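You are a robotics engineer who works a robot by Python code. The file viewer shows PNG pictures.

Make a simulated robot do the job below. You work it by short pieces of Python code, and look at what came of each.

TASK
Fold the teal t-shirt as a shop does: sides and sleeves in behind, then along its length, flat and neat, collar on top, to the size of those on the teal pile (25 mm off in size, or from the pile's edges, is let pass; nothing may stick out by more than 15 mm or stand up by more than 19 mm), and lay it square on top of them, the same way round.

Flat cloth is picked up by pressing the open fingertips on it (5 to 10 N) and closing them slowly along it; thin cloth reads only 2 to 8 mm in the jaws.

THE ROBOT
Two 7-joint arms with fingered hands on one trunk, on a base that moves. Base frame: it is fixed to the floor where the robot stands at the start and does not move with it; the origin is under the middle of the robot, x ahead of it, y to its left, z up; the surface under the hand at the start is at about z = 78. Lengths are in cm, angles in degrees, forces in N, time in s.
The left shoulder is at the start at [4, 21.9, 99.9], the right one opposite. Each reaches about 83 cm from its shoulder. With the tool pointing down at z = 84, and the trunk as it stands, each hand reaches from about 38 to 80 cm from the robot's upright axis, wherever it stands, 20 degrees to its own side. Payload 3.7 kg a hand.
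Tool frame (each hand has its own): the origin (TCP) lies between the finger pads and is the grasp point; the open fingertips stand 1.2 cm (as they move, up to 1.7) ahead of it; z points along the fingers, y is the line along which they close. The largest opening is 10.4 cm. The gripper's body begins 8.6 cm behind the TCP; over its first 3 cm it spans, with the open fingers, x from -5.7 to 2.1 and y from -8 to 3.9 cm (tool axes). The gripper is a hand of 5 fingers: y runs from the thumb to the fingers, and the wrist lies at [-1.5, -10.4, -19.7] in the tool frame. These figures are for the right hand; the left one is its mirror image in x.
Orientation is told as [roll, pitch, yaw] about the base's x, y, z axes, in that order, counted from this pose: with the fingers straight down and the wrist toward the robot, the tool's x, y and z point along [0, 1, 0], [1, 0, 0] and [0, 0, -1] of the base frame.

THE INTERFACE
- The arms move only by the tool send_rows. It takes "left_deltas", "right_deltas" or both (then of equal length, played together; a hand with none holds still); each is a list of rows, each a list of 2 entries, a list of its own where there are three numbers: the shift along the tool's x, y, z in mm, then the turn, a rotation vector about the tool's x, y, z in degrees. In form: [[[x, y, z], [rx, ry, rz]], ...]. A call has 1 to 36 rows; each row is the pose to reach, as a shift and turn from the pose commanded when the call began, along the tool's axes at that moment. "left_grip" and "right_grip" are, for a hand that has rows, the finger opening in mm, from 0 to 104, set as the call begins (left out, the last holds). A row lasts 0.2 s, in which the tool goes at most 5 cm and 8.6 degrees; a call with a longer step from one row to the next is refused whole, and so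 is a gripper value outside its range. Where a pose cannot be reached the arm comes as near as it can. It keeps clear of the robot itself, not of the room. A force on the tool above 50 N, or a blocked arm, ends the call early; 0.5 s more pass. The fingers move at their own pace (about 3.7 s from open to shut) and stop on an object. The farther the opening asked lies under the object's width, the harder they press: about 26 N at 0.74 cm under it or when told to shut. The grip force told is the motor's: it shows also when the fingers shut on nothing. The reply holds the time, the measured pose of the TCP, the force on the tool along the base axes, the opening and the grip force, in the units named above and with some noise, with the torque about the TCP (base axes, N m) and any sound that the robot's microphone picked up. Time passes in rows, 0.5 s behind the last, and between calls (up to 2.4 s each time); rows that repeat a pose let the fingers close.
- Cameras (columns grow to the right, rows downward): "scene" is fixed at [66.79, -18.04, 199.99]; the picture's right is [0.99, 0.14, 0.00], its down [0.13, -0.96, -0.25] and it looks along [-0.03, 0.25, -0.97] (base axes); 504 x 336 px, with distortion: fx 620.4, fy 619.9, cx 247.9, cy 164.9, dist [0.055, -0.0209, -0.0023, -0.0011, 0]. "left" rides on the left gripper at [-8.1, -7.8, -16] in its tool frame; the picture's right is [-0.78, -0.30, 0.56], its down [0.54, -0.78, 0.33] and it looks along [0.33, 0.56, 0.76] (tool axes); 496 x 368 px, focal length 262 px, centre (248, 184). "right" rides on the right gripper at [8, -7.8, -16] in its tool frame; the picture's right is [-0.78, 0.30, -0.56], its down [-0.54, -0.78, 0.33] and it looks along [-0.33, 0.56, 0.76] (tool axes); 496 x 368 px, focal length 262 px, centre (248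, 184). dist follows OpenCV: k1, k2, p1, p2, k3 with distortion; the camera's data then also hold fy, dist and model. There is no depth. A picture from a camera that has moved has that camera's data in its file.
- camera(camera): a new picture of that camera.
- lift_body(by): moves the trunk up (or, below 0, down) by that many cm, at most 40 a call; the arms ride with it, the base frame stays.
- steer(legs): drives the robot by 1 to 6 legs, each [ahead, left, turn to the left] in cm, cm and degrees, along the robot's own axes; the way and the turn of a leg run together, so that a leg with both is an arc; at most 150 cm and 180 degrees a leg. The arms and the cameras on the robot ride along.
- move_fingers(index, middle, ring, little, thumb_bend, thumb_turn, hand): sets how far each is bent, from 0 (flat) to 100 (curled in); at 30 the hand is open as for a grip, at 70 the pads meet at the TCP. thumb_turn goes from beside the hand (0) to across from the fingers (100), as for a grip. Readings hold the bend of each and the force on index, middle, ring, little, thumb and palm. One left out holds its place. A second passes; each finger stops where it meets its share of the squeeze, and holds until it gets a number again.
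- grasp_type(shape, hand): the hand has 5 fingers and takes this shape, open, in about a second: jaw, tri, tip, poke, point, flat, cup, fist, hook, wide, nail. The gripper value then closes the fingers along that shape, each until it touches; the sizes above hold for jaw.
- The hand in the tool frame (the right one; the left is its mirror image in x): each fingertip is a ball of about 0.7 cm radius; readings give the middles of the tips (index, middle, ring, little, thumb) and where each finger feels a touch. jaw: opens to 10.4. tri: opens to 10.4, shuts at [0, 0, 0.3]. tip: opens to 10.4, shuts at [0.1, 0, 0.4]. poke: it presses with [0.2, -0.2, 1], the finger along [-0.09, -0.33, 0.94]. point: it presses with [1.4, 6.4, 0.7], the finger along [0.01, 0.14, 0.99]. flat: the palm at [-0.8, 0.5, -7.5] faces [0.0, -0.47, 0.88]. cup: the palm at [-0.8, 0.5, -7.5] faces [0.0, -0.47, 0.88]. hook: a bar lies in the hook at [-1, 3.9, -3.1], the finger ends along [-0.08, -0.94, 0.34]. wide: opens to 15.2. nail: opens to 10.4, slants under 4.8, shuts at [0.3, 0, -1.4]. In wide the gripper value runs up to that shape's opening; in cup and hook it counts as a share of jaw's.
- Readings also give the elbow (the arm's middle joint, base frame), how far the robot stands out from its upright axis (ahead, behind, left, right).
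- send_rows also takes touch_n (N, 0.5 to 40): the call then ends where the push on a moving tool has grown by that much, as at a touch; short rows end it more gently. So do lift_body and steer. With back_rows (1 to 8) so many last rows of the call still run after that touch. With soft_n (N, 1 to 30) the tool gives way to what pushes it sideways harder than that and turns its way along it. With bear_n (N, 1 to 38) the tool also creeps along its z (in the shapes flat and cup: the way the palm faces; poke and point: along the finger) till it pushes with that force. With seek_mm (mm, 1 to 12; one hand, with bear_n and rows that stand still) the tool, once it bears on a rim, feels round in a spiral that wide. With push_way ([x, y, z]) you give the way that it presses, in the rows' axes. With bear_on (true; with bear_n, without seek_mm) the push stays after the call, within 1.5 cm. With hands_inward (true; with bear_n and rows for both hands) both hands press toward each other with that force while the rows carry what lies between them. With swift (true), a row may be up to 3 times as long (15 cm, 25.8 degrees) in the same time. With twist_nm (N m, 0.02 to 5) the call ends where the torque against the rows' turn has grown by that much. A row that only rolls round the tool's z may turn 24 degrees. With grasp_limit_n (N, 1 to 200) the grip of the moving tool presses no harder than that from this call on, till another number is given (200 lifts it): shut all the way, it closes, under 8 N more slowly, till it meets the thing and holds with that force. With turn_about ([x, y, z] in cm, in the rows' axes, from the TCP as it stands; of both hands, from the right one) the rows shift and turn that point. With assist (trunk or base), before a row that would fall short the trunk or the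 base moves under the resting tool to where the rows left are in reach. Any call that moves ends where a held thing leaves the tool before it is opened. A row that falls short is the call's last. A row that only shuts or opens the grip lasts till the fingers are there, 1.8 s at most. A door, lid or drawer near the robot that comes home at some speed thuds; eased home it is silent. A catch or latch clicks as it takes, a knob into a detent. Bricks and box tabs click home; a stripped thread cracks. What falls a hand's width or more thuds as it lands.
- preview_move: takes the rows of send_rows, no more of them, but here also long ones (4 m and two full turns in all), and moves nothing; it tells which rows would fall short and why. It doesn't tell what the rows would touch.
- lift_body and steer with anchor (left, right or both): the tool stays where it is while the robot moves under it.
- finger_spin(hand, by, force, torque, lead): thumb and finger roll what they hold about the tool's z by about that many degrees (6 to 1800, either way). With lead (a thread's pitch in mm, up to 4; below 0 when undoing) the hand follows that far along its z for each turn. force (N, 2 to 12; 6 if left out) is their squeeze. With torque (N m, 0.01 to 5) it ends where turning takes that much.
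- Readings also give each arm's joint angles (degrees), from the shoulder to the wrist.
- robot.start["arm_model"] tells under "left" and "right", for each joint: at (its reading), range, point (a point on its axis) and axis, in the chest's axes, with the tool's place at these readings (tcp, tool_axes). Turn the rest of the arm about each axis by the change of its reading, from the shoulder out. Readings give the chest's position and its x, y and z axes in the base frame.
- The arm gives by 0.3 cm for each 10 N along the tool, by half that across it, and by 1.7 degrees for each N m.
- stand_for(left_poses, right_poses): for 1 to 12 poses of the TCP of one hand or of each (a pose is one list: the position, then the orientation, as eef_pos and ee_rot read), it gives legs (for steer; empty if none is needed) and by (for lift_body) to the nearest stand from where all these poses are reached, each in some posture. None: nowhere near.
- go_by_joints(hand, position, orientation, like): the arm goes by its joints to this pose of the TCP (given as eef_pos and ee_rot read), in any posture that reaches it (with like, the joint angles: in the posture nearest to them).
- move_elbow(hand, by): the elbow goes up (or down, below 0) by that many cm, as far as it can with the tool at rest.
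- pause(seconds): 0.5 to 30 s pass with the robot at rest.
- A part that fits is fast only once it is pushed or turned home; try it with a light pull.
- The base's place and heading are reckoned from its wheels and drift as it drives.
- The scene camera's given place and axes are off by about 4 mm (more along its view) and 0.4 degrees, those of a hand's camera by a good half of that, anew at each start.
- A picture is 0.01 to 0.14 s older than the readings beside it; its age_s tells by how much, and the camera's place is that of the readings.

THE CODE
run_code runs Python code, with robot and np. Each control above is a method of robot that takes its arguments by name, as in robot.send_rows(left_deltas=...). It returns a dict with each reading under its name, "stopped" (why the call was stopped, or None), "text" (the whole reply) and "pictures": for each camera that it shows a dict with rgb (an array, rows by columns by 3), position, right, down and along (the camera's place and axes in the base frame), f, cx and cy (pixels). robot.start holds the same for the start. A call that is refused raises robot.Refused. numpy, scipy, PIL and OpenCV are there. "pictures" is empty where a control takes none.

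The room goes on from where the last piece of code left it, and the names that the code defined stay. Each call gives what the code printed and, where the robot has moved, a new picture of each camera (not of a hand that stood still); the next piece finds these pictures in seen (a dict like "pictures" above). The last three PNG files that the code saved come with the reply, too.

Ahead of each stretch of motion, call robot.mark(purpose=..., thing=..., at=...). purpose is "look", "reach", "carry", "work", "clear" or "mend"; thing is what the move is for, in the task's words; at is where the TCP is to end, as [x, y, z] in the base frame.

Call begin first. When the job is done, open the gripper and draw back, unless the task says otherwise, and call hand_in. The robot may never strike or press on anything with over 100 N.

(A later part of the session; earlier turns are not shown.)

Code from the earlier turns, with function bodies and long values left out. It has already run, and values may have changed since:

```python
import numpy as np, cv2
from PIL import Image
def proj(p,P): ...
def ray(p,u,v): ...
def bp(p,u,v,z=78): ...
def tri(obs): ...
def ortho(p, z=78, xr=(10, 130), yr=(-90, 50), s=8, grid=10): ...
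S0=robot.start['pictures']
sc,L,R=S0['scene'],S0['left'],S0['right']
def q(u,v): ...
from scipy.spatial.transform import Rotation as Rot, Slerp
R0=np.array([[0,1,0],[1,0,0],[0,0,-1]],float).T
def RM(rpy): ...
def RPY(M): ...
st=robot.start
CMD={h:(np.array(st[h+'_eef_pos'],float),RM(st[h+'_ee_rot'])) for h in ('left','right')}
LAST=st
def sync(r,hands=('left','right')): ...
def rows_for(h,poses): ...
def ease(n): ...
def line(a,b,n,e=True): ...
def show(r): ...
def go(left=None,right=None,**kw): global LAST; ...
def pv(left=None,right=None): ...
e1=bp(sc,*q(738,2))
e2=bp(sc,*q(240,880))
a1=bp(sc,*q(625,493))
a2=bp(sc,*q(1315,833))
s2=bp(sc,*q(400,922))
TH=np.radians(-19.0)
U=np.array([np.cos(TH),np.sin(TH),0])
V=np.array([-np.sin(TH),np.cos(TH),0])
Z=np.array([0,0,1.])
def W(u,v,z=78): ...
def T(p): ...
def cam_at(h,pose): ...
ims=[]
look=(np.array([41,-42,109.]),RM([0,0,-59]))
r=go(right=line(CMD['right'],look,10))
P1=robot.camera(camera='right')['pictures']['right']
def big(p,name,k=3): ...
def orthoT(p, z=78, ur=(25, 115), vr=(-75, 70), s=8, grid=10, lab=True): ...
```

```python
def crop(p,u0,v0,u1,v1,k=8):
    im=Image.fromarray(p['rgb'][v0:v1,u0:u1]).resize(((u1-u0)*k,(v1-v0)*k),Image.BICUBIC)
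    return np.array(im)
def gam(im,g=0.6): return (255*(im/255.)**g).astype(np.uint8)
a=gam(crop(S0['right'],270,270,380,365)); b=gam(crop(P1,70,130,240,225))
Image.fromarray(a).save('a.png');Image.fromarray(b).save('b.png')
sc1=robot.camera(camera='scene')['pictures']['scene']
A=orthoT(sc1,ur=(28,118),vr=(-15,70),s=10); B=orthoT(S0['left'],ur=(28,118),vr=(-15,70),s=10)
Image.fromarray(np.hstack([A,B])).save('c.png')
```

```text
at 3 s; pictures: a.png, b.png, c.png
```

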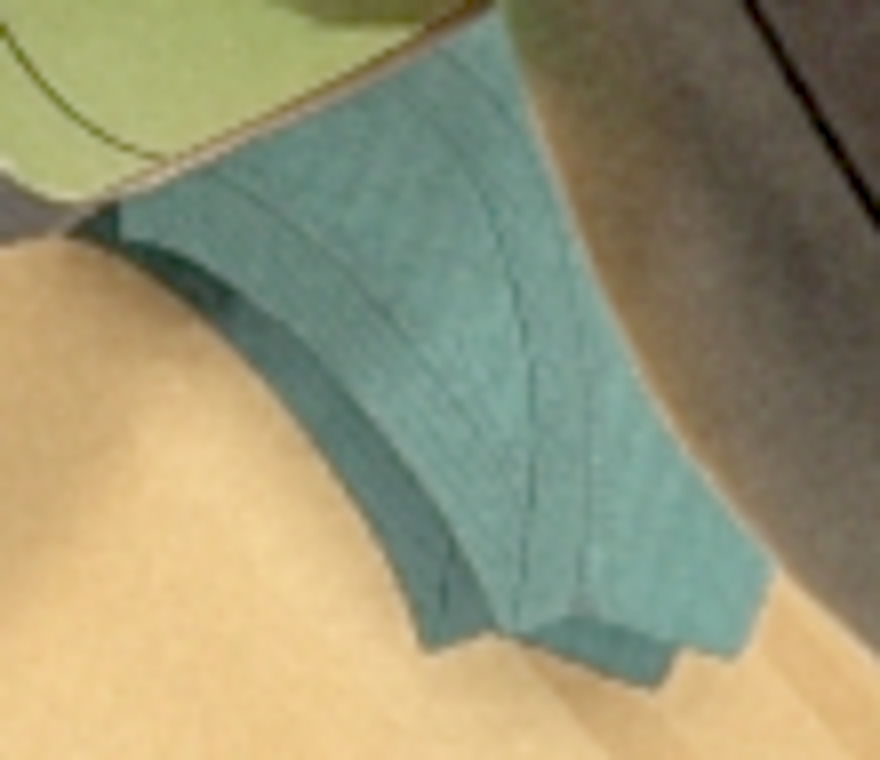

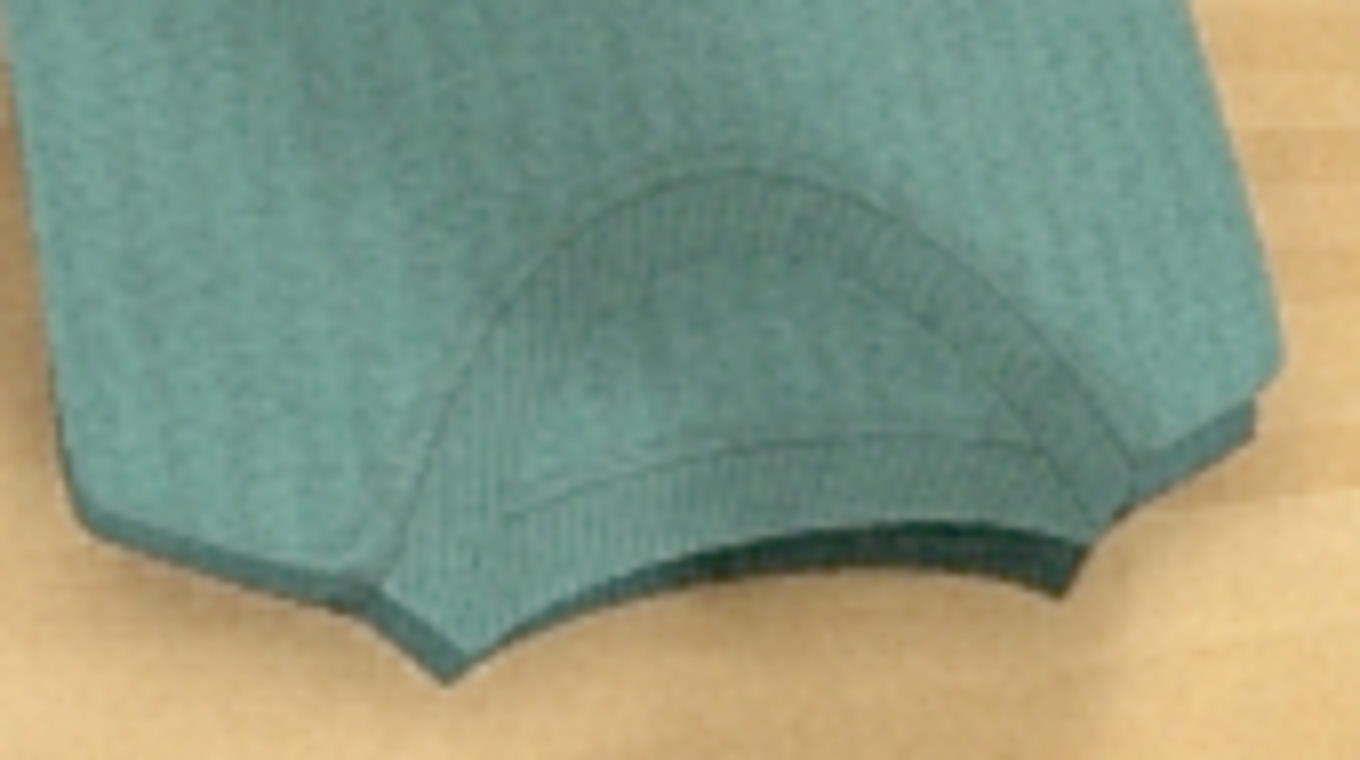

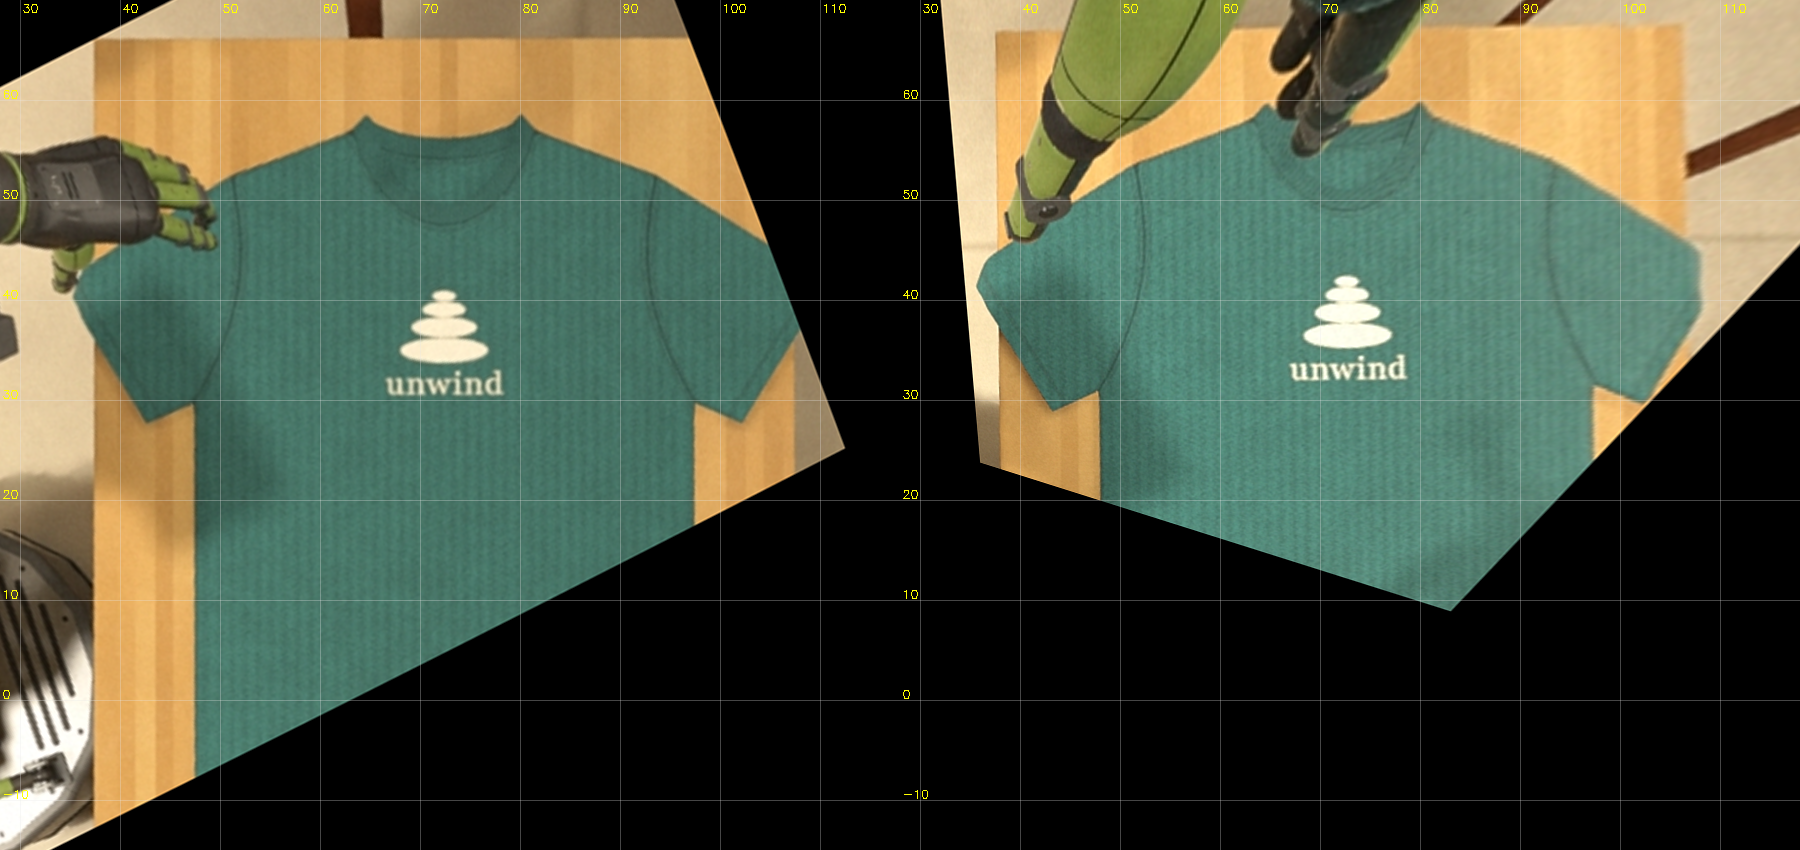

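```python
def cq(u0,v0,u,v,k=8): return (u0+(u+.5)/k-.5,v0+(v+.5)/k-.5)
Rr=S0['right']
for n,a,b in (('top collar R',(505,635),(1100,530)),('top collar L',(118,238),(470,655)),('low collar R',(428,655),(1063,600)),('low collar L',(62,236),(447,687)),('neck R',(580,615),(1135,468)),('shoulder R',(738,658),(1270,385))):
    X,e=tri([(Rr,*cq(270,270,*a)),(P1,*cq(70,130,*b))]); print(n,T(X).round(2),e)
X,e=tri([(Rr,*q(541,918)),(P1,*q(68,997))]); print('hem corner',T(X).round(2),e,T(bp(Rr,*q(541,918))),T(bp(P1,*q(68,997))))
for z in (78,80,81,82):
    print(z,'text width',np.linalg.norm(bp(P1,*q(337,225),z)-bp(P1,*q(515,245),z)), 'collar',np.linalg.norm(bp(P1,*cq(70,130,1100,530),z)-bp(P1,*cq(70,130,470,655),z)))
A=orthoT(P1,z=81,ur=(55,105),vr=(-55,-10),s=18,grid=5)
B=orthoT(sc1,z=78,ur=(50,95),vr=(15,65),s=18,grid=5); B=np.rot90(B)
Image.fromarray(np.hstack([gam(A),gam(B)])).save('c.png')
```

```text
top collar R [ 63.06 -41.71  77.54] [array([0., 0.]), array([-0., -0.])]
top collar L [ 62.   -25.86  78.3 ] [array([-0. ,  0.2]), array([-0.1, -0.1])]
low collar R [ 61.64 -40.74  76.41] [array([0. , 0.3]), array([-0.2, -0.2])]
low collar L [ 61.8  -25.65  76.56] [array([-0. ,  0.5]), array([-0.4, -0.4])]
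neck R [ 64.25 -42.37  78.94] [array([0. , 0.1]), array([-0., -0.])]
shoulder R [ 65.66 -45.81  80.82] [array([0.1, 0.7]), array([-0.4, -0.4])]
hem corner [ 48.61 -11.07  76.74] [array([-0.1,  0.8]), array([-0.7, -0.5])] [ 48.42672819 -10.61863951  78.        ] [ 48.60384115 -11.23361452  78.        ]
78 text width 12.253548006025714 collar 15.537772597096357
80 text width 11.733006459465564 collar 14.877714287958874
81 text width 11.472735686185507 collar 14.547685133390132
82 text width 11.212464912905427 collar 14.217655978821387
at 3 s; pictures: c.png
```

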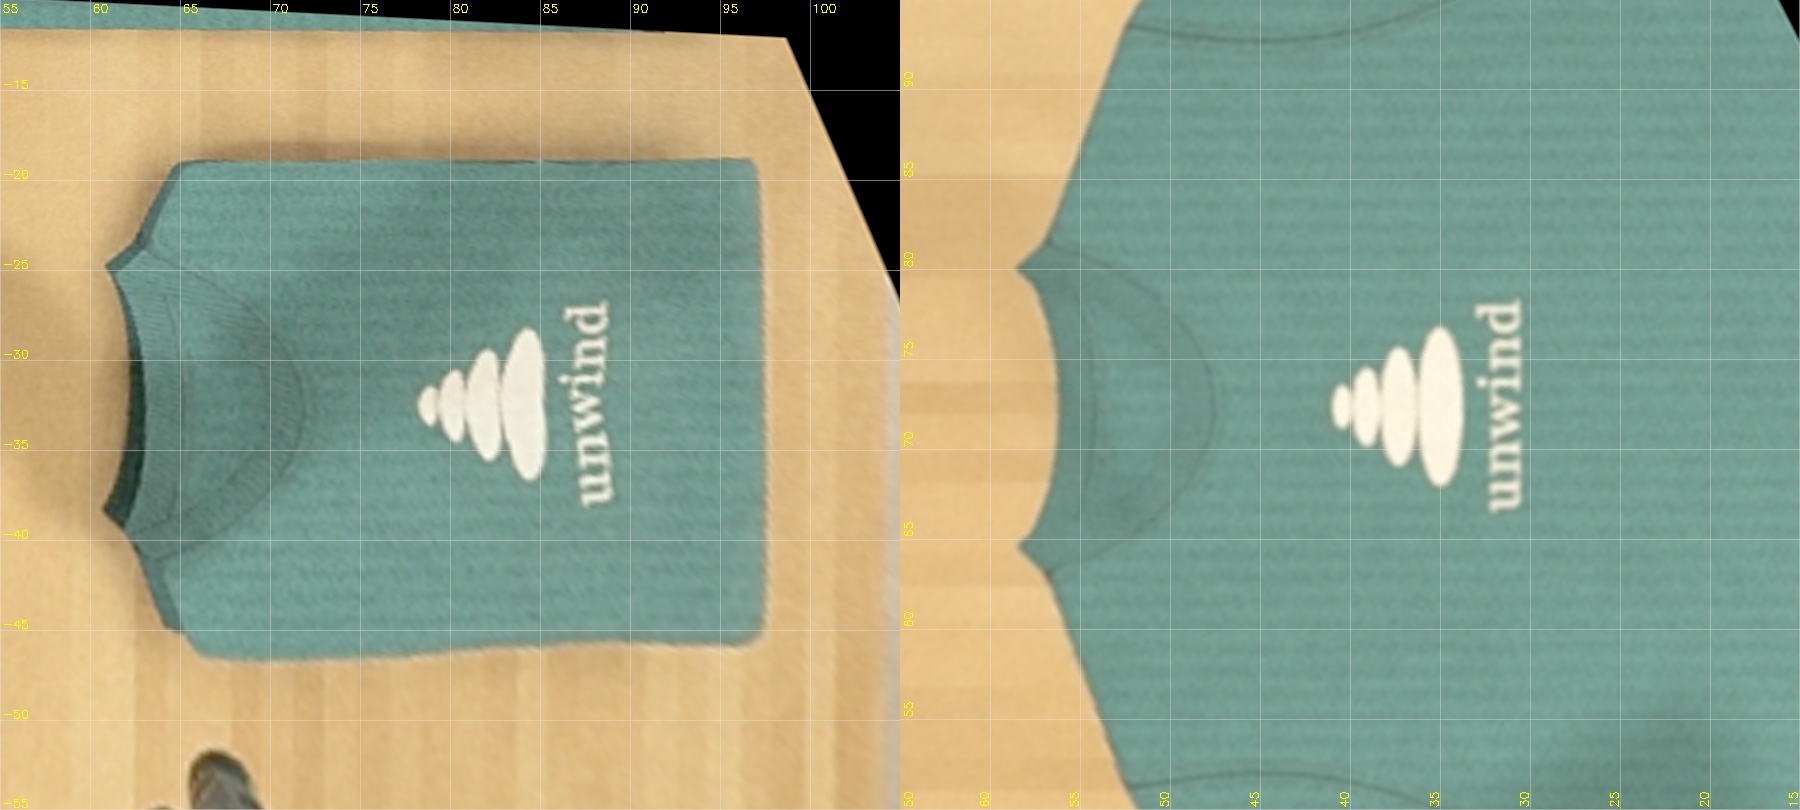

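```python
AM=robot.start['arm_model']
def rod(a,t):
    K=np.array([[0,-a[2],a[1]],[a[2],0,-a[0]],[-a[1],a[0],0]]); return np.eye(3)+np.sin(t)*K+(1-np.cos(t))*K@K
MD={h:dict(at=np.array(AM[h]['at']),rg=np.array(AM[h]['range']),pt=np.array(AM[h]['point']),ax=np.array([np.array(a)/np.linalg.norm(a) for a in AM[h]['axis']]),tcp=np.array(AM[h]['tcp']),M=np.array(AM[h]['tool_axes']).T) for h in AM}
def fk(h,qd,full=False):
    m=MD[h]; Rm=np.eye(3); t=np.zeros(3); pts=[];axs=[]
    for i in range(7):
        pts.append(Rm@m['pt'][i]+t); axs.append(Rm@m['ax'][i])
        Ri=rod(m['ax'][i],np.radians(qd[i]-m['at'][i])); ti=m['pt'][i]-Ri@m['pt'][i]
        t=Rm@ti+t; Rm=Rm@Ri
    p=Rm@m['tcp']+t; M=Rm@m['M']
    return (p,M,np.array(pts),np.array(axs)) if full else (p,M)
p,M=fk('right',r['right_joint angles']); print(p+np.array(r['chest position']),RPY(M))
def ik(h,p,M,q0=None,marg=3,it=60):
    m=MD[h]; qd=np.array(m['at'] if q0 is None else q0,float); lo=m['rg'][:,0]+marg; hi=m['rg'][:,1]-marg
    qd=np.clip(qd,lo,hi)
    for k in range(it):
        pp,MM,pts,axs=fk(h,qd,True)
        e=np.r_[p-pp,20*Rot.from_matrix(M@MM.T).as_rotvec()]
        if np.linalg.norm(e)<0.05: break
        J=np.vstack([np.cross(axs,pp-pts).T,20*axs.T])
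        act=np.ones(7)
        for _ in range(3):
            Ja=J*act; dq=np.degrees(Ja.T@np.linalg.solve(Ja@Ja.T+2*np.eye(6),e))
            bad=((qd<=lo+1e-6)&(dq<0))|((qd>=hi-1e-6)&(dq>0))
            if not bad.any(): break
            act[bad]=0
        s=np.abs(dq).max(); 
        if s>15: dq*=15/s
        qd=np.clip(qd+dq,lo,hi)
    return qd,np.linalg.norm(e),pts
for h in MD:
    pt=MD[h]['pt']; print(h,np.linalg.norm(pt[3]-pt[1]),np.linalg.norm(pt[5]-pt[3]),np.linalg.norm(MD[h]['tcp']-pt[5]))
import time; t0=time.time()
for cz in (100,110):
  for h,pos in (('right',(45,-31)),('right',(55,-31)),('right',(68,-31)),('left',(45,31)),('left',(68,31))):
    s=''
    for pit in (-45,-30,-15,0,15,30):
        qd,e,pts=ik(h,np.array([*pos,79.5-cz]),RM([0,pit,0])); s+=f' {pit}:{e:4.1f}({qd[5]:.0f})'
    print(cz,h,pos,s)
print(time.time()-t0)
print(RM([0,-30,0])[:,2])
```

```text
[ 40.68562816 -41.9097325  109.36204105] [ 2.43448150e-01  5.70732408e-02 -5.88867412e+01]
left 31.784557571248335 29.34867969773087 22.35910105527501
right 31.779844241279726 29.352802251233186 22.374042996293717
100 right (45, -31)  -45: 5.9(29) -30: 0.0(57) -15: 0.0(55) 0: 0.0(65) 15: 0.0(76) 30: 0.0(87)
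100 right (55, -31)  -45: 0.5(41) -30: 0.0(51) -15: 0.0(51) 0: 0.0(61) 15: 0.0(74) 30: 0.0(86)
100 right (68, -31)  -45: 0.6(32) -30: 0.0(35) -15: 0.0(43) 0: 0.0(56) 15: 0.7(67) 30: 4.1(76)
100 left (45, 31)  -45: 0.0(-55) -30: 0.0(-50) -15: 0.0(-56) 0: 0.0(-69) 15: 0.0(-82) 30: 0.0(-95)
100 left (68, 31)  -45: 0.0(-31) -30: 0.0(-38) -15: 0.0(-49) 0: 0.0(-63) 15: 0.0(-74) 30: 3.5(-80)
110 right (45, -31)  -45: 1.2(19) -30: 0.2(46) -15: 0.0(52) 0: 0.0(53) 15: 0.0(63) 30: 0.0(74)
110 right (55, -31)  -45: 1.3(21) -30: 0.4(46) -15: 0.0(42) 0: 0.0(50) 15: 0.0(61) 30: 0.0(75)
110 right (68, -31)  -45: 0.9(15) -30: 0.0(36) -15: 0.0(32) 0: 0.0(45) 15: 0.9(56) 30: 4.3(66)
110 left (45, 31)  -45: 0.0(-58) -30: 0.0(-49) -15: 0.0(-48) 0: 0.0(-57) 15: 0.0(-69) 30: 0.0(-82)
110 left (68, 31)  -45: 0.0(-24) -30: 0.0(-29) -15: 0.0(-38) 0: 0.0(-51) 15: 0.0(-63) 30: 3.9(-71)
0.297990083694458
[ 0.5        0.        -0.8660254]
at 3 s; pictures: none, as the robot has not moved
```

```python
def yawrange(h,pos,cz=100,pit=0):
    out=[]
    q0,e,_=ik(h,np.array([*pos[:2],pos[2]-cz]),RM([0,pit,0]))
    if e>0.3: return None
    for sg in (-1,1):
        qd=q0;last=0
        for y in range(10,200,10):
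            qd,e,pts=ik(h,np.array([*pos[:2],pos[2]-cz]),RM([0,pit,sg*y]),qd)
            if e>0.3: break
            last=sg*y
        out.append(last)
    return out
for cz in (100,110):
  for z in (80,115):
    for h in ('left','right'):
        print(cz,z,h)
        for x in (35,42,50,58,66):
            print('  x',x,[(y,yawrange(h,(x,y,z),cz)) for y in (-15,0,15)])
for cz in (92,100,108):
  for pit in (-45,-30,-15,0,15):
    qd=None
    for x in np.arange(55,95,1.):
        qd,e,_=ik('right',np.array([x,-12,82-cz]),RM([0,pit,0]),qd)
        if e>0.2: break
    print(cz,pit,'max x',x-1)
```

```text
100 80 left
  x 35 [(-15, [-180, 30]), (0, [-190, 90]), (15, None)]
  x 42 [(-15, [-160, 40]), (0, [-190, 110]), (15, [-190, 110])]
  x 50 [(-15, [-120, 30]), (0, [-170, 120]), (15, [-190, 130])]
  x 58 [(-15, [-80, 10]), (0, [-110, 80]), (15, [-120, 120])]
  x 66 [(-15, None), (0, [-70, 40]), (15, [-70, 80])]
100 80 right
  x 35 [(-15, None), (0, [-190, 70]), (15, [-30, 80])]
  x 42 [(-15, [-190, 50]), (0, [-190, 60]), (15, [-40, 70])]
  x 50 [(-15, [-190, 40]), (0, [-120, 50]), (15, [-30, 60])]
  x 58 [(-15, [-120, 30]), (0, [-80, 40]), (15, [-10, 50])]
  x 66 [(-15, [-80, 20]), (0, [-40, 30]), (15, None)]
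100 115 left
  x 35 [(-15, [-130, 20]), (0, [-140, 60]), (15, [-130, 60])]
  x 42 [(-15, [-100, 10]), (0, [-130, 70]), (15, [-120, 80])]
  x 50 [(-15, None), (0, [-90, 50]), (15, [-100, 80])]
  x 58 [(-15, None), (0, [-50, 20]), (15, [-60, 60])]
  x 66 [(-15, None), (0, None), (15, None)]
100 115 right
  x 35 [(-15, [-60, 60]), (0, [-60, 70]), (15, [-20, 70])]
  x 42 [(-15, [-80, 50]), (0, [-70, 60]), (15, [-10, 60])]
  x 50 [(-15, [-80, 30]), (0, [-50, 40]), (15, None)]
  x 58 [(-15, [-60, 20]), (0, [-20, 20]), (15, None)]
  x 66 [(-15, None), (0, None), (15, None)]
110 80 left
  x 35 [(-15, [-180, 30]), (0, [-190, 60]), (15, None)]
  x 42 [(-15, [-150, 30]), (0, [-190, 80]), (15, [-190, 90])]
  x 50 [(-15, [-120, 30]), (0, [-170, 120]), (15, [-190, 110])]
  x 58 [(-15, [-80, 10]), (0, [-110, 70]), (15, [-120, 120])]
  x 66 [(-15, None), (0, [-60, 40]), (15, [-70, 70])]
110 80 right
  x 35 [(-15, None), (0, [-190, 80]), (15, [-30, 80])]
  x 42 [(-15, [-190, 50]), (0, [-190, 70]), (15, [-30, 70])]
  x 50 [(-15, [-190, 40]), (0, [-120, 60]), (15, [-30, 60])]
  x 58 [(-15, [-120, 30]), (0, [-70, 40]), (15, [-10, 50])]
  x 66 [(-15, [-70, 20]), (0, [-40, 30]), (15, None)]
110 115 left
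  x 35 [(-15, [-160, 30]), (0, [-170, 100]), (15, [-160, 120])]
  x 42 [(-15, [-130, 30]), (0, [-150, 90]), (15, [-140, 110])]
  x 50 [(-15, [-100, 10]), (0, [-120, 70]), (15, [-120, 100])]
  x 58 [(-15, None), (0, [-80, 50]), (15, [-90, 80])]
  x 66 [(-15, None), (0, [-30, 10]), (15, [-40, 50])]
110 115 right
  x 35 [(-15, [-120, 60]), (0, [-100, 80]), (15, [-30, 80])]
  x 42 [(-15, [-110, 50]), (0, [-90, 60]), (15, [-30, 70])]
  x 50 [(-15, [-100, 40]), (0, [-70, 50]), (15, [-10, 50])]
  x 58 [(-15, [-80, 30]), (0, [-50, 40]), (15, None)]
  x 66 [(-15, [-50, 10]), (0, [-10, 20]), (15, None)]
92 -45 max x 54.0
92 -30 max x 83.0
92 -15 max x 79.0
92 0 max x 74.0
92 15 max x 68.0
100 -45 max x 54.0
100 -30 max x 83.0
100 -15 max x 79.0
100 0 max x 75.0
100 15 max x 69.0
108 -45 max x 54.0
108 -30 max x 54.0
108 -15 max x 79.0
108 0 max x 74.0
108 15 max x 69.0
at 3 s; pictures: none, as the robot has not moved
```

```python
def leg_to(u,v,head):
    x,y,h=LAST['robot x, y, heading']
    d=W(u,v)[:2]-np.array([x,y]); c,s=np.cos(np.radians(h)),np.sin(np.radians(h))
    d=np.array([c*d[0]+s*d[1],-s*d[0]+c*d[1]]); th=np.radians(head-19.0-h)
    if abs(th)>1e-4:
        Vm=np.array([[np.sin(th)/th,-(1-np.cos(th))/th],[(1-np.cos(th))/th,np.sin(th)/th]]); d=np.linalg.solve(Vm,d)
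    return [round(float(d[0]),1),round(float(d[1]),1),round(float(np.degrees(th)),1)]
def PT(u,v,z,pit=0,yaw=0,roll=0): return (W(u,v,z),RM([roll,pit,yaw-19.0]))
def showT(r):
    print('t',r['time'],'stopped',r['stopped'])
    for h in ('left','right'):
        e=np.array(r[h+'_ee_rot'])+[0,0,19]
        print(h,T(r[h+'_eef_pos']).round(2),e.round(1),'F',T(r[h+'_wrist_force']).round(1),'gap',r[h+'_finger_gap'],'gf',r[h+'_grasp_force'],'ff',r[h+'_finger forces'],'q',r[h+'_joint angles'],'elb',T(r[h+'_elbow']).round(0))
    b=r['robot x, y, heading']; print('base',T([b[0],b[1],0])[:2].round(1),round(b[2]+19,1),'chest',T(r['chest position']).round(1),'out',r['stands out'])
lg=leg_to(7,22.3,0); print(lg)
robot.mark(purpose='reach',thing='teal t-shirt',at=W(58.6,52.3,79.5).round(1).tolist())
r=robot.steer(legs=[lg]); LAST=r; sync(r); showT(r); print(r['text'][:300])
```

```text
[10.8, 20.8, -18.7]
t 5.5 stopped None
left [ 64.4   41.47 103.19] [-0.1  0.6  0. ] F [ 0.1 -0.4  0.7] gap 10.36 gf 0.2 ff [0.2, 0.0, 0.1, 0.0, 0.0, 0.1] q [103.0, 35.6, -64.8, 82.4, 69.5, -97.9, 41.6] elb [ 37.  61. 107.]
right [ 47.91 -20.   109.11] [  0.    0.2 -59.3] F [-0.  -0.2  0.1] gap 10.36 gf 0.1 ff [0.0, 0.0, 0.0, 0.0, 0.0, 0.1] q [151.5, 60.1, -113.7, 97.0, -97.4, 115.4, -101.1] elb [ 20. -26. 115.]
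base [ 7.2 22.7] -0.4 chest [ 7.4 22.1 99.9] out [65.0, 42.0, 47.0, 56.0]
time: 5.5
left_eef_pos: [74.39, 18.24, 103.19]
left_ee_rot: [-0.1, 0.6, -19.0]
left_wrist_force: [0.0, -0.4, 0.7]
left_ft_torque: [0.08, 0.04, 0.02]
left_finger_gap: 10.36
left_grasp_force: 0.2
left_shape: jaw
left_bend: [30.0, 30.0, 30.0, 30.0, 30.0, 97.0]
left_finger forces: [0.2, 0.0, 0.1, 0.0, 0
at 5 s; pictures: scene, right, left
```

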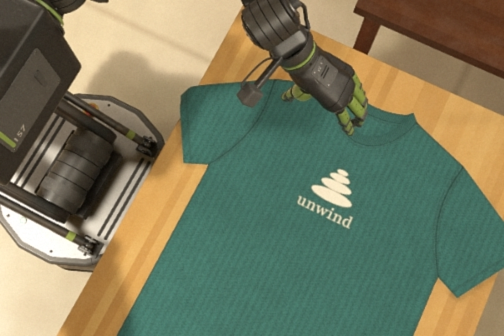

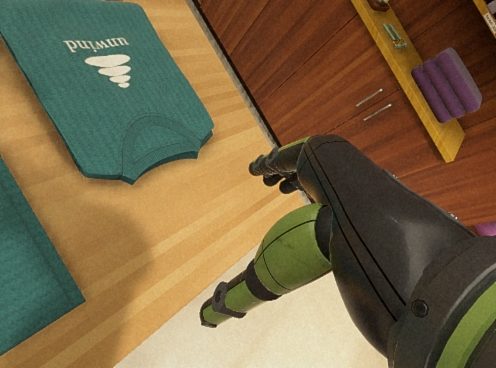

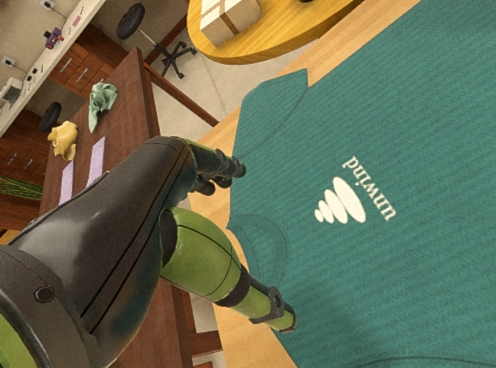

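```python
S2={k:seen[k] for k in seen}
Image.fromarray(gam(crop(S2['scene'],0,0,200,300,5),0.6)).save('a.png')
A=orthoT(S2['right'],z=80.3,ur=(35,110),vr=(-55,0),s=12,grid=5);B=orthoT(P1,z=80.3,ur=(35,110),vr=(-55,0),s=12,grid=5)
Image.fromarray(np.hstack([A,B])).save('b.png')
A=orthoT(S2['right'],z=78,ur=(35,110),vr=(-65,5),s=12,grid=5);B=orthoT(S2['left'],z=78,ur=(35,110),vr=(0,70),s=12,grid=5)
Image.fromarray(np.hstack([A,B])).save('c.png')
for z in (70,80,90,100,105): print(z,T(bp(S2['scene'],80,65,z)).round(1),T(bp(S2['scene'],22,158,z)).round(1),T(bp(S2['scene'],60,100,z)).round(1))
```

```text
70 [ 9.6 38.8 70. ] [ 9.6 14.5 70. ] [ 9.9 29.6 70. ]
80 [14.2 36.1 80. ] [14.1 13.7 80. ] [14.5 27.6 80. ]
90 [18.7 33.5 90. ] [18.7 13.  90. ] [19.  25.7 90. ]
100 [ 23.3  30.9 100. ] [ 23.3  12.2 100. ] [ 23.6  23.8 100. ]
105 [ 25.6  29.6 105. ] [ 25.6  11.8 105. ] [ 25.8  22.9 105. ]
at 5 s; pictures: a.png, b.png, c.png
```

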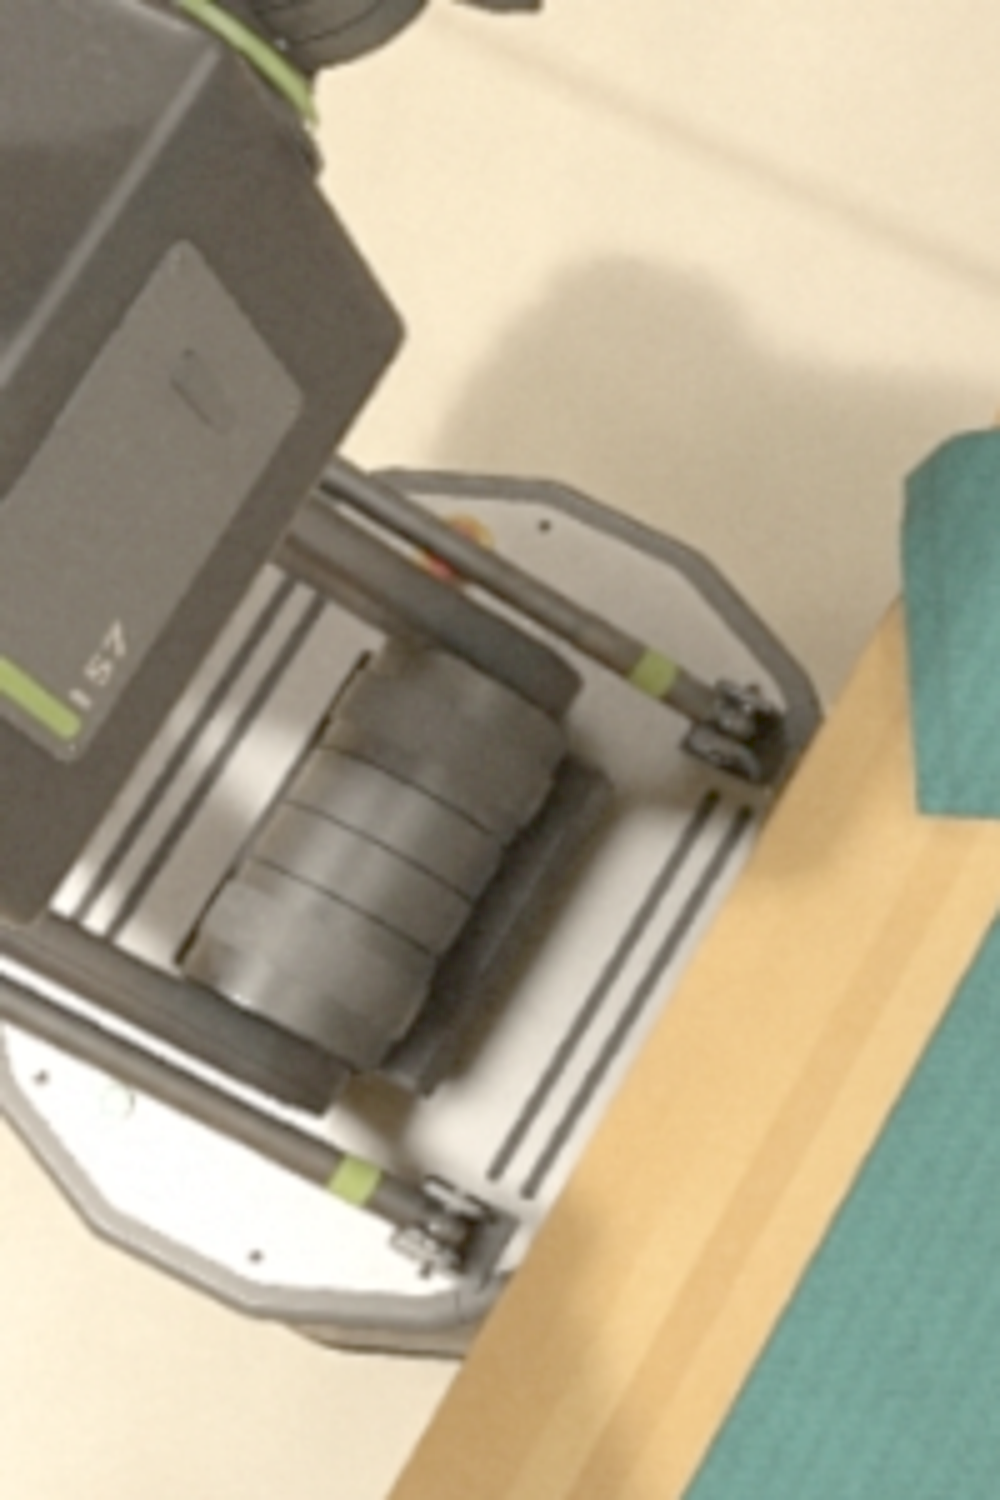

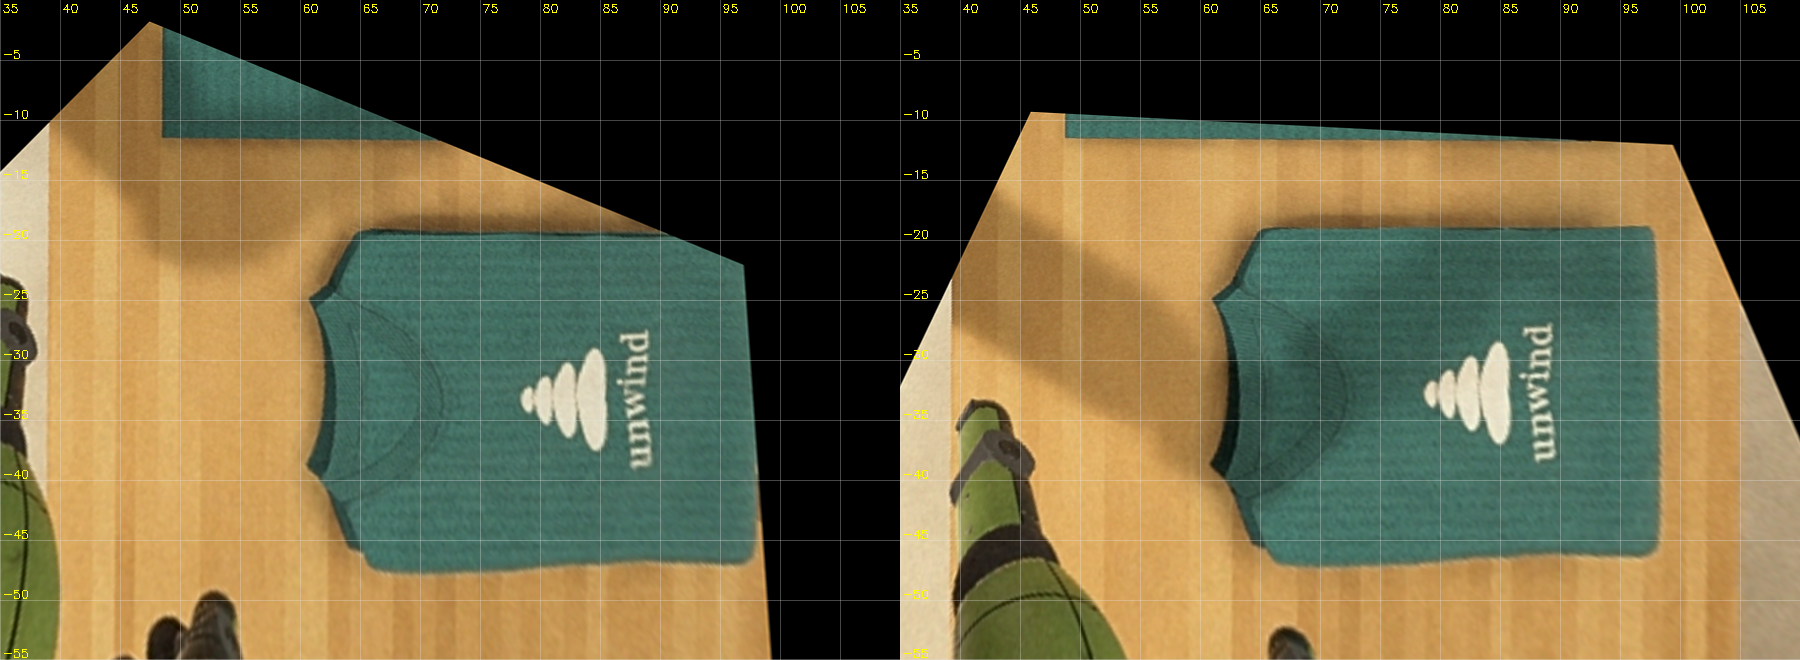

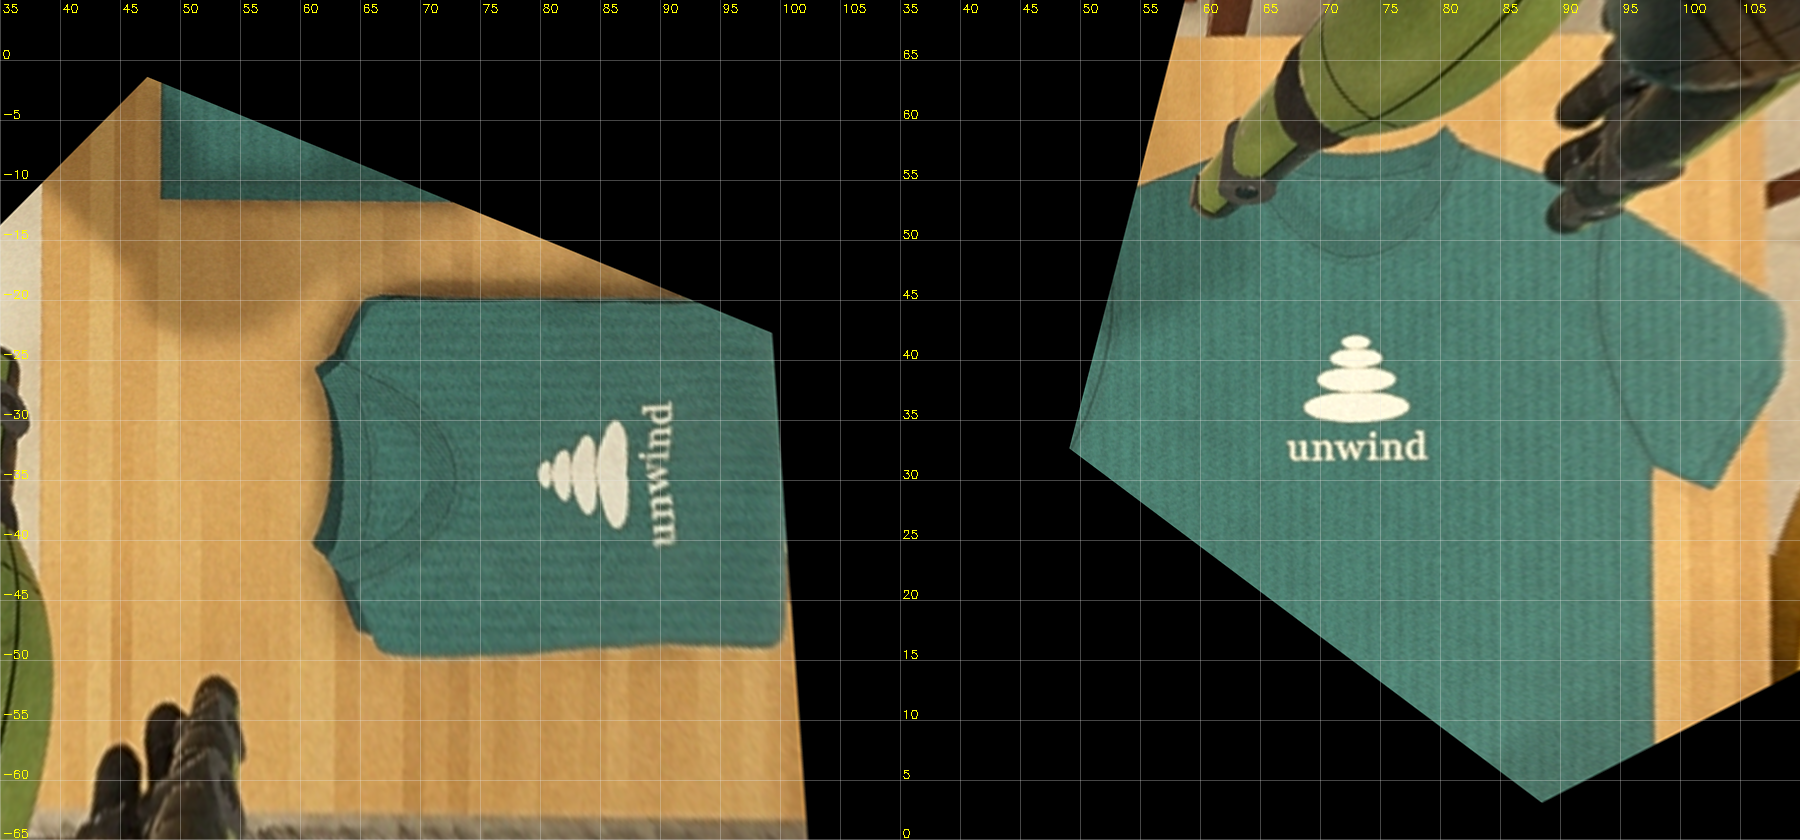

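```python
def curve(keys,n,e=True):
    # smooth path through key poses (position by spline over chord length, turn by slerp)
    from scipy.interpolate import PchipInterpolator
    P=np.array([k[0] for k in keys]); Ms=Rot.from_matrix([k[1] for k in keys])
    d=np.linalg.norm(np.diff(P,axis=0),axis=1)+0.3*np.degrees((Ms[1:]*Ms[:-1].inv()).magnitude())+1e-6
    s=np.r_[0,np.cumsum(d)]; s/=s[-1]
    f=PchipInterpolator(s,P); sl=Slerp(s,Ms)
    ts=np.clip(ease(n) if e else np.arange(1,n+1)/n,0,1)
    return [(f(t),sl(t).as_matrix()) for t in ts]
tl=PT(58.8,53.0,84); tr=PT(59.0,-8.2,84)
pl=line(CMD['left'],tl,11); pr=line(CMD['right'],tr,11)
pv(left=pl,right=pr)
r=go(left=pl,right=pr,left_grip=60,right_grip=60); showT(r); print(r['left_fingertips'],r['right_fingertips'])
```

```text
every row is in reach
left fingertips at the last pose, as now bent (base frame): [[78.0, 28.6, 83.9], [78.7, 30.1, 83.8], [79.3, 31.7, 84.2], [79.5, 33.2, 86.1], [67.2, 32.9, 83.9]]
right fingertips at the last pose, as now bent (base frame): [[58.8, -28.4, 83.7], [58.3, -30.0, 83.6], [57.7, -31.6, 84.0], [57.1, -33.0, 85.9], [47.5, -25.1, 83.8]]
t 8.9 stopped None
left [58.66 53.03 84.22] [0. 0. 0.] F [ 0.3 -0.2  0.2] gap 5.92 gf 0.1 ff [0.0, 0.1, 0.1, 0.1, 0.0, 0.1] q [78.1, 66.7, -67.5, 109.7, 64.6, -74.8, 43.1] elb [26. 72. 98.]
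right [58.99 -8.22 84.05] [ 0.   0.  -0.1] F [-0.2  0.  -0.2] gap 5.92 gf 0.0 ff [0.1, 0.1, 0.0, 0.0, 0.0, 0.0] q [120.1, 63.0, -120.3, 108.7, -106.7, 56.8, -128.7] elb [ 25. -27. 107.]
base [ 7.2 22.7] -0.4 chest [ 7.3 22.1 99.9] out [59.0, 42.0, 58.0, 57.0]
[[-0.58, 3.65, 0.44], [1.1, 3.68, 0.37], [2.69, 3.79, -0.01], [4.2, 4.0, -1.26], [-0.05, -3.76, 0.29]] [[0.56, 3.55, 0.41], [-1.12, 3.71, 0.38], [-2.69, 3.79, 0.0], [-4.2, 3.94, -1.26], [0.02, -3.77, 0.29]]
at 9 s; pictures: scene, right, left
```

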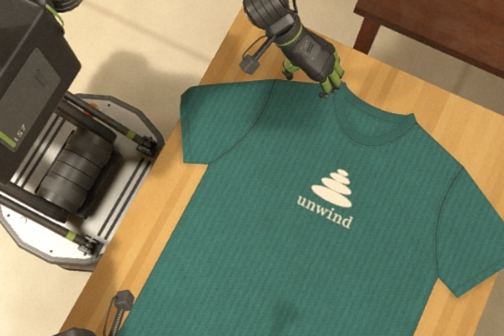

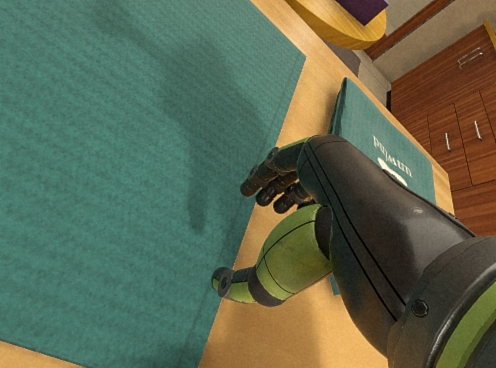

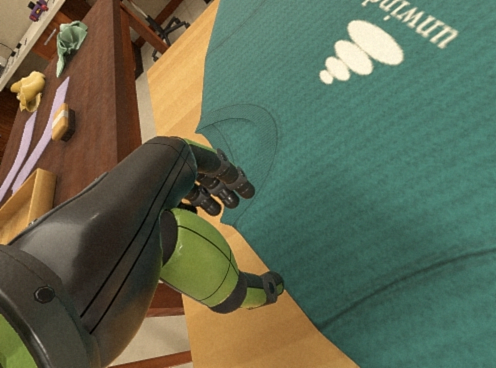

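```python
def tipsW(r,h):
    p,M=np.array(r[h+'_eef_pos']),RM(r[h+'_ee_rot']); return p+np.array(r[h+'_fingertips'])@M.T
def mk(im,pts,ur,vr,s,col=(255,0,0),rad=0.7):
    for P in pts:
        t=T(P); cv2.circle(im,(int((t[0]-ur[0])*s),int((vr[1]-t[1])*s)),int(rad*s),col,1)
    return im
S3=dict(seen)
A=mk(orthoT(S3['left'],ur=(42,92),vr=(25,65),s=18,grid=5),tipsW(r,'left'),(42,92),(25,65),18)
B=mk(orthoT(S3['right'],ur=(42,102),vr=(-25,15),s=18,grid=5),tipsW(r,'right'),(42,102),(-25,15),18)
Image.fromarray(np.hstack([A,B])).save('a.png')
ims=[]
for k in ('left','right','scene'):
    im=np.array(Image.fromarray(S3[k]['rgb']).resize((S3[k]['rgb'].shape[1]*2,S3[k]['rgb'].shape[0]*2),Image.BICUBIC))
    for h in ('left','right'):
        for uv in proj(S3[k],tipsW(r,h)):
            if np.isfinite(uv).all(): cv2.circle(im,(int(uv[0]*2+.5),int(uv[1]*2+.5)),3,(255,0,0),1)
    ims.append(im)
Image.fromarray(np.hstack(ims[:2])).save('b.png'); Image.fromarray(ims[2][:300,400:800]).resize((1200,900),Image.BICUBIC).save('c.png')
```

```text
at 9 s; pictures: a.png, b.png, c.png
```

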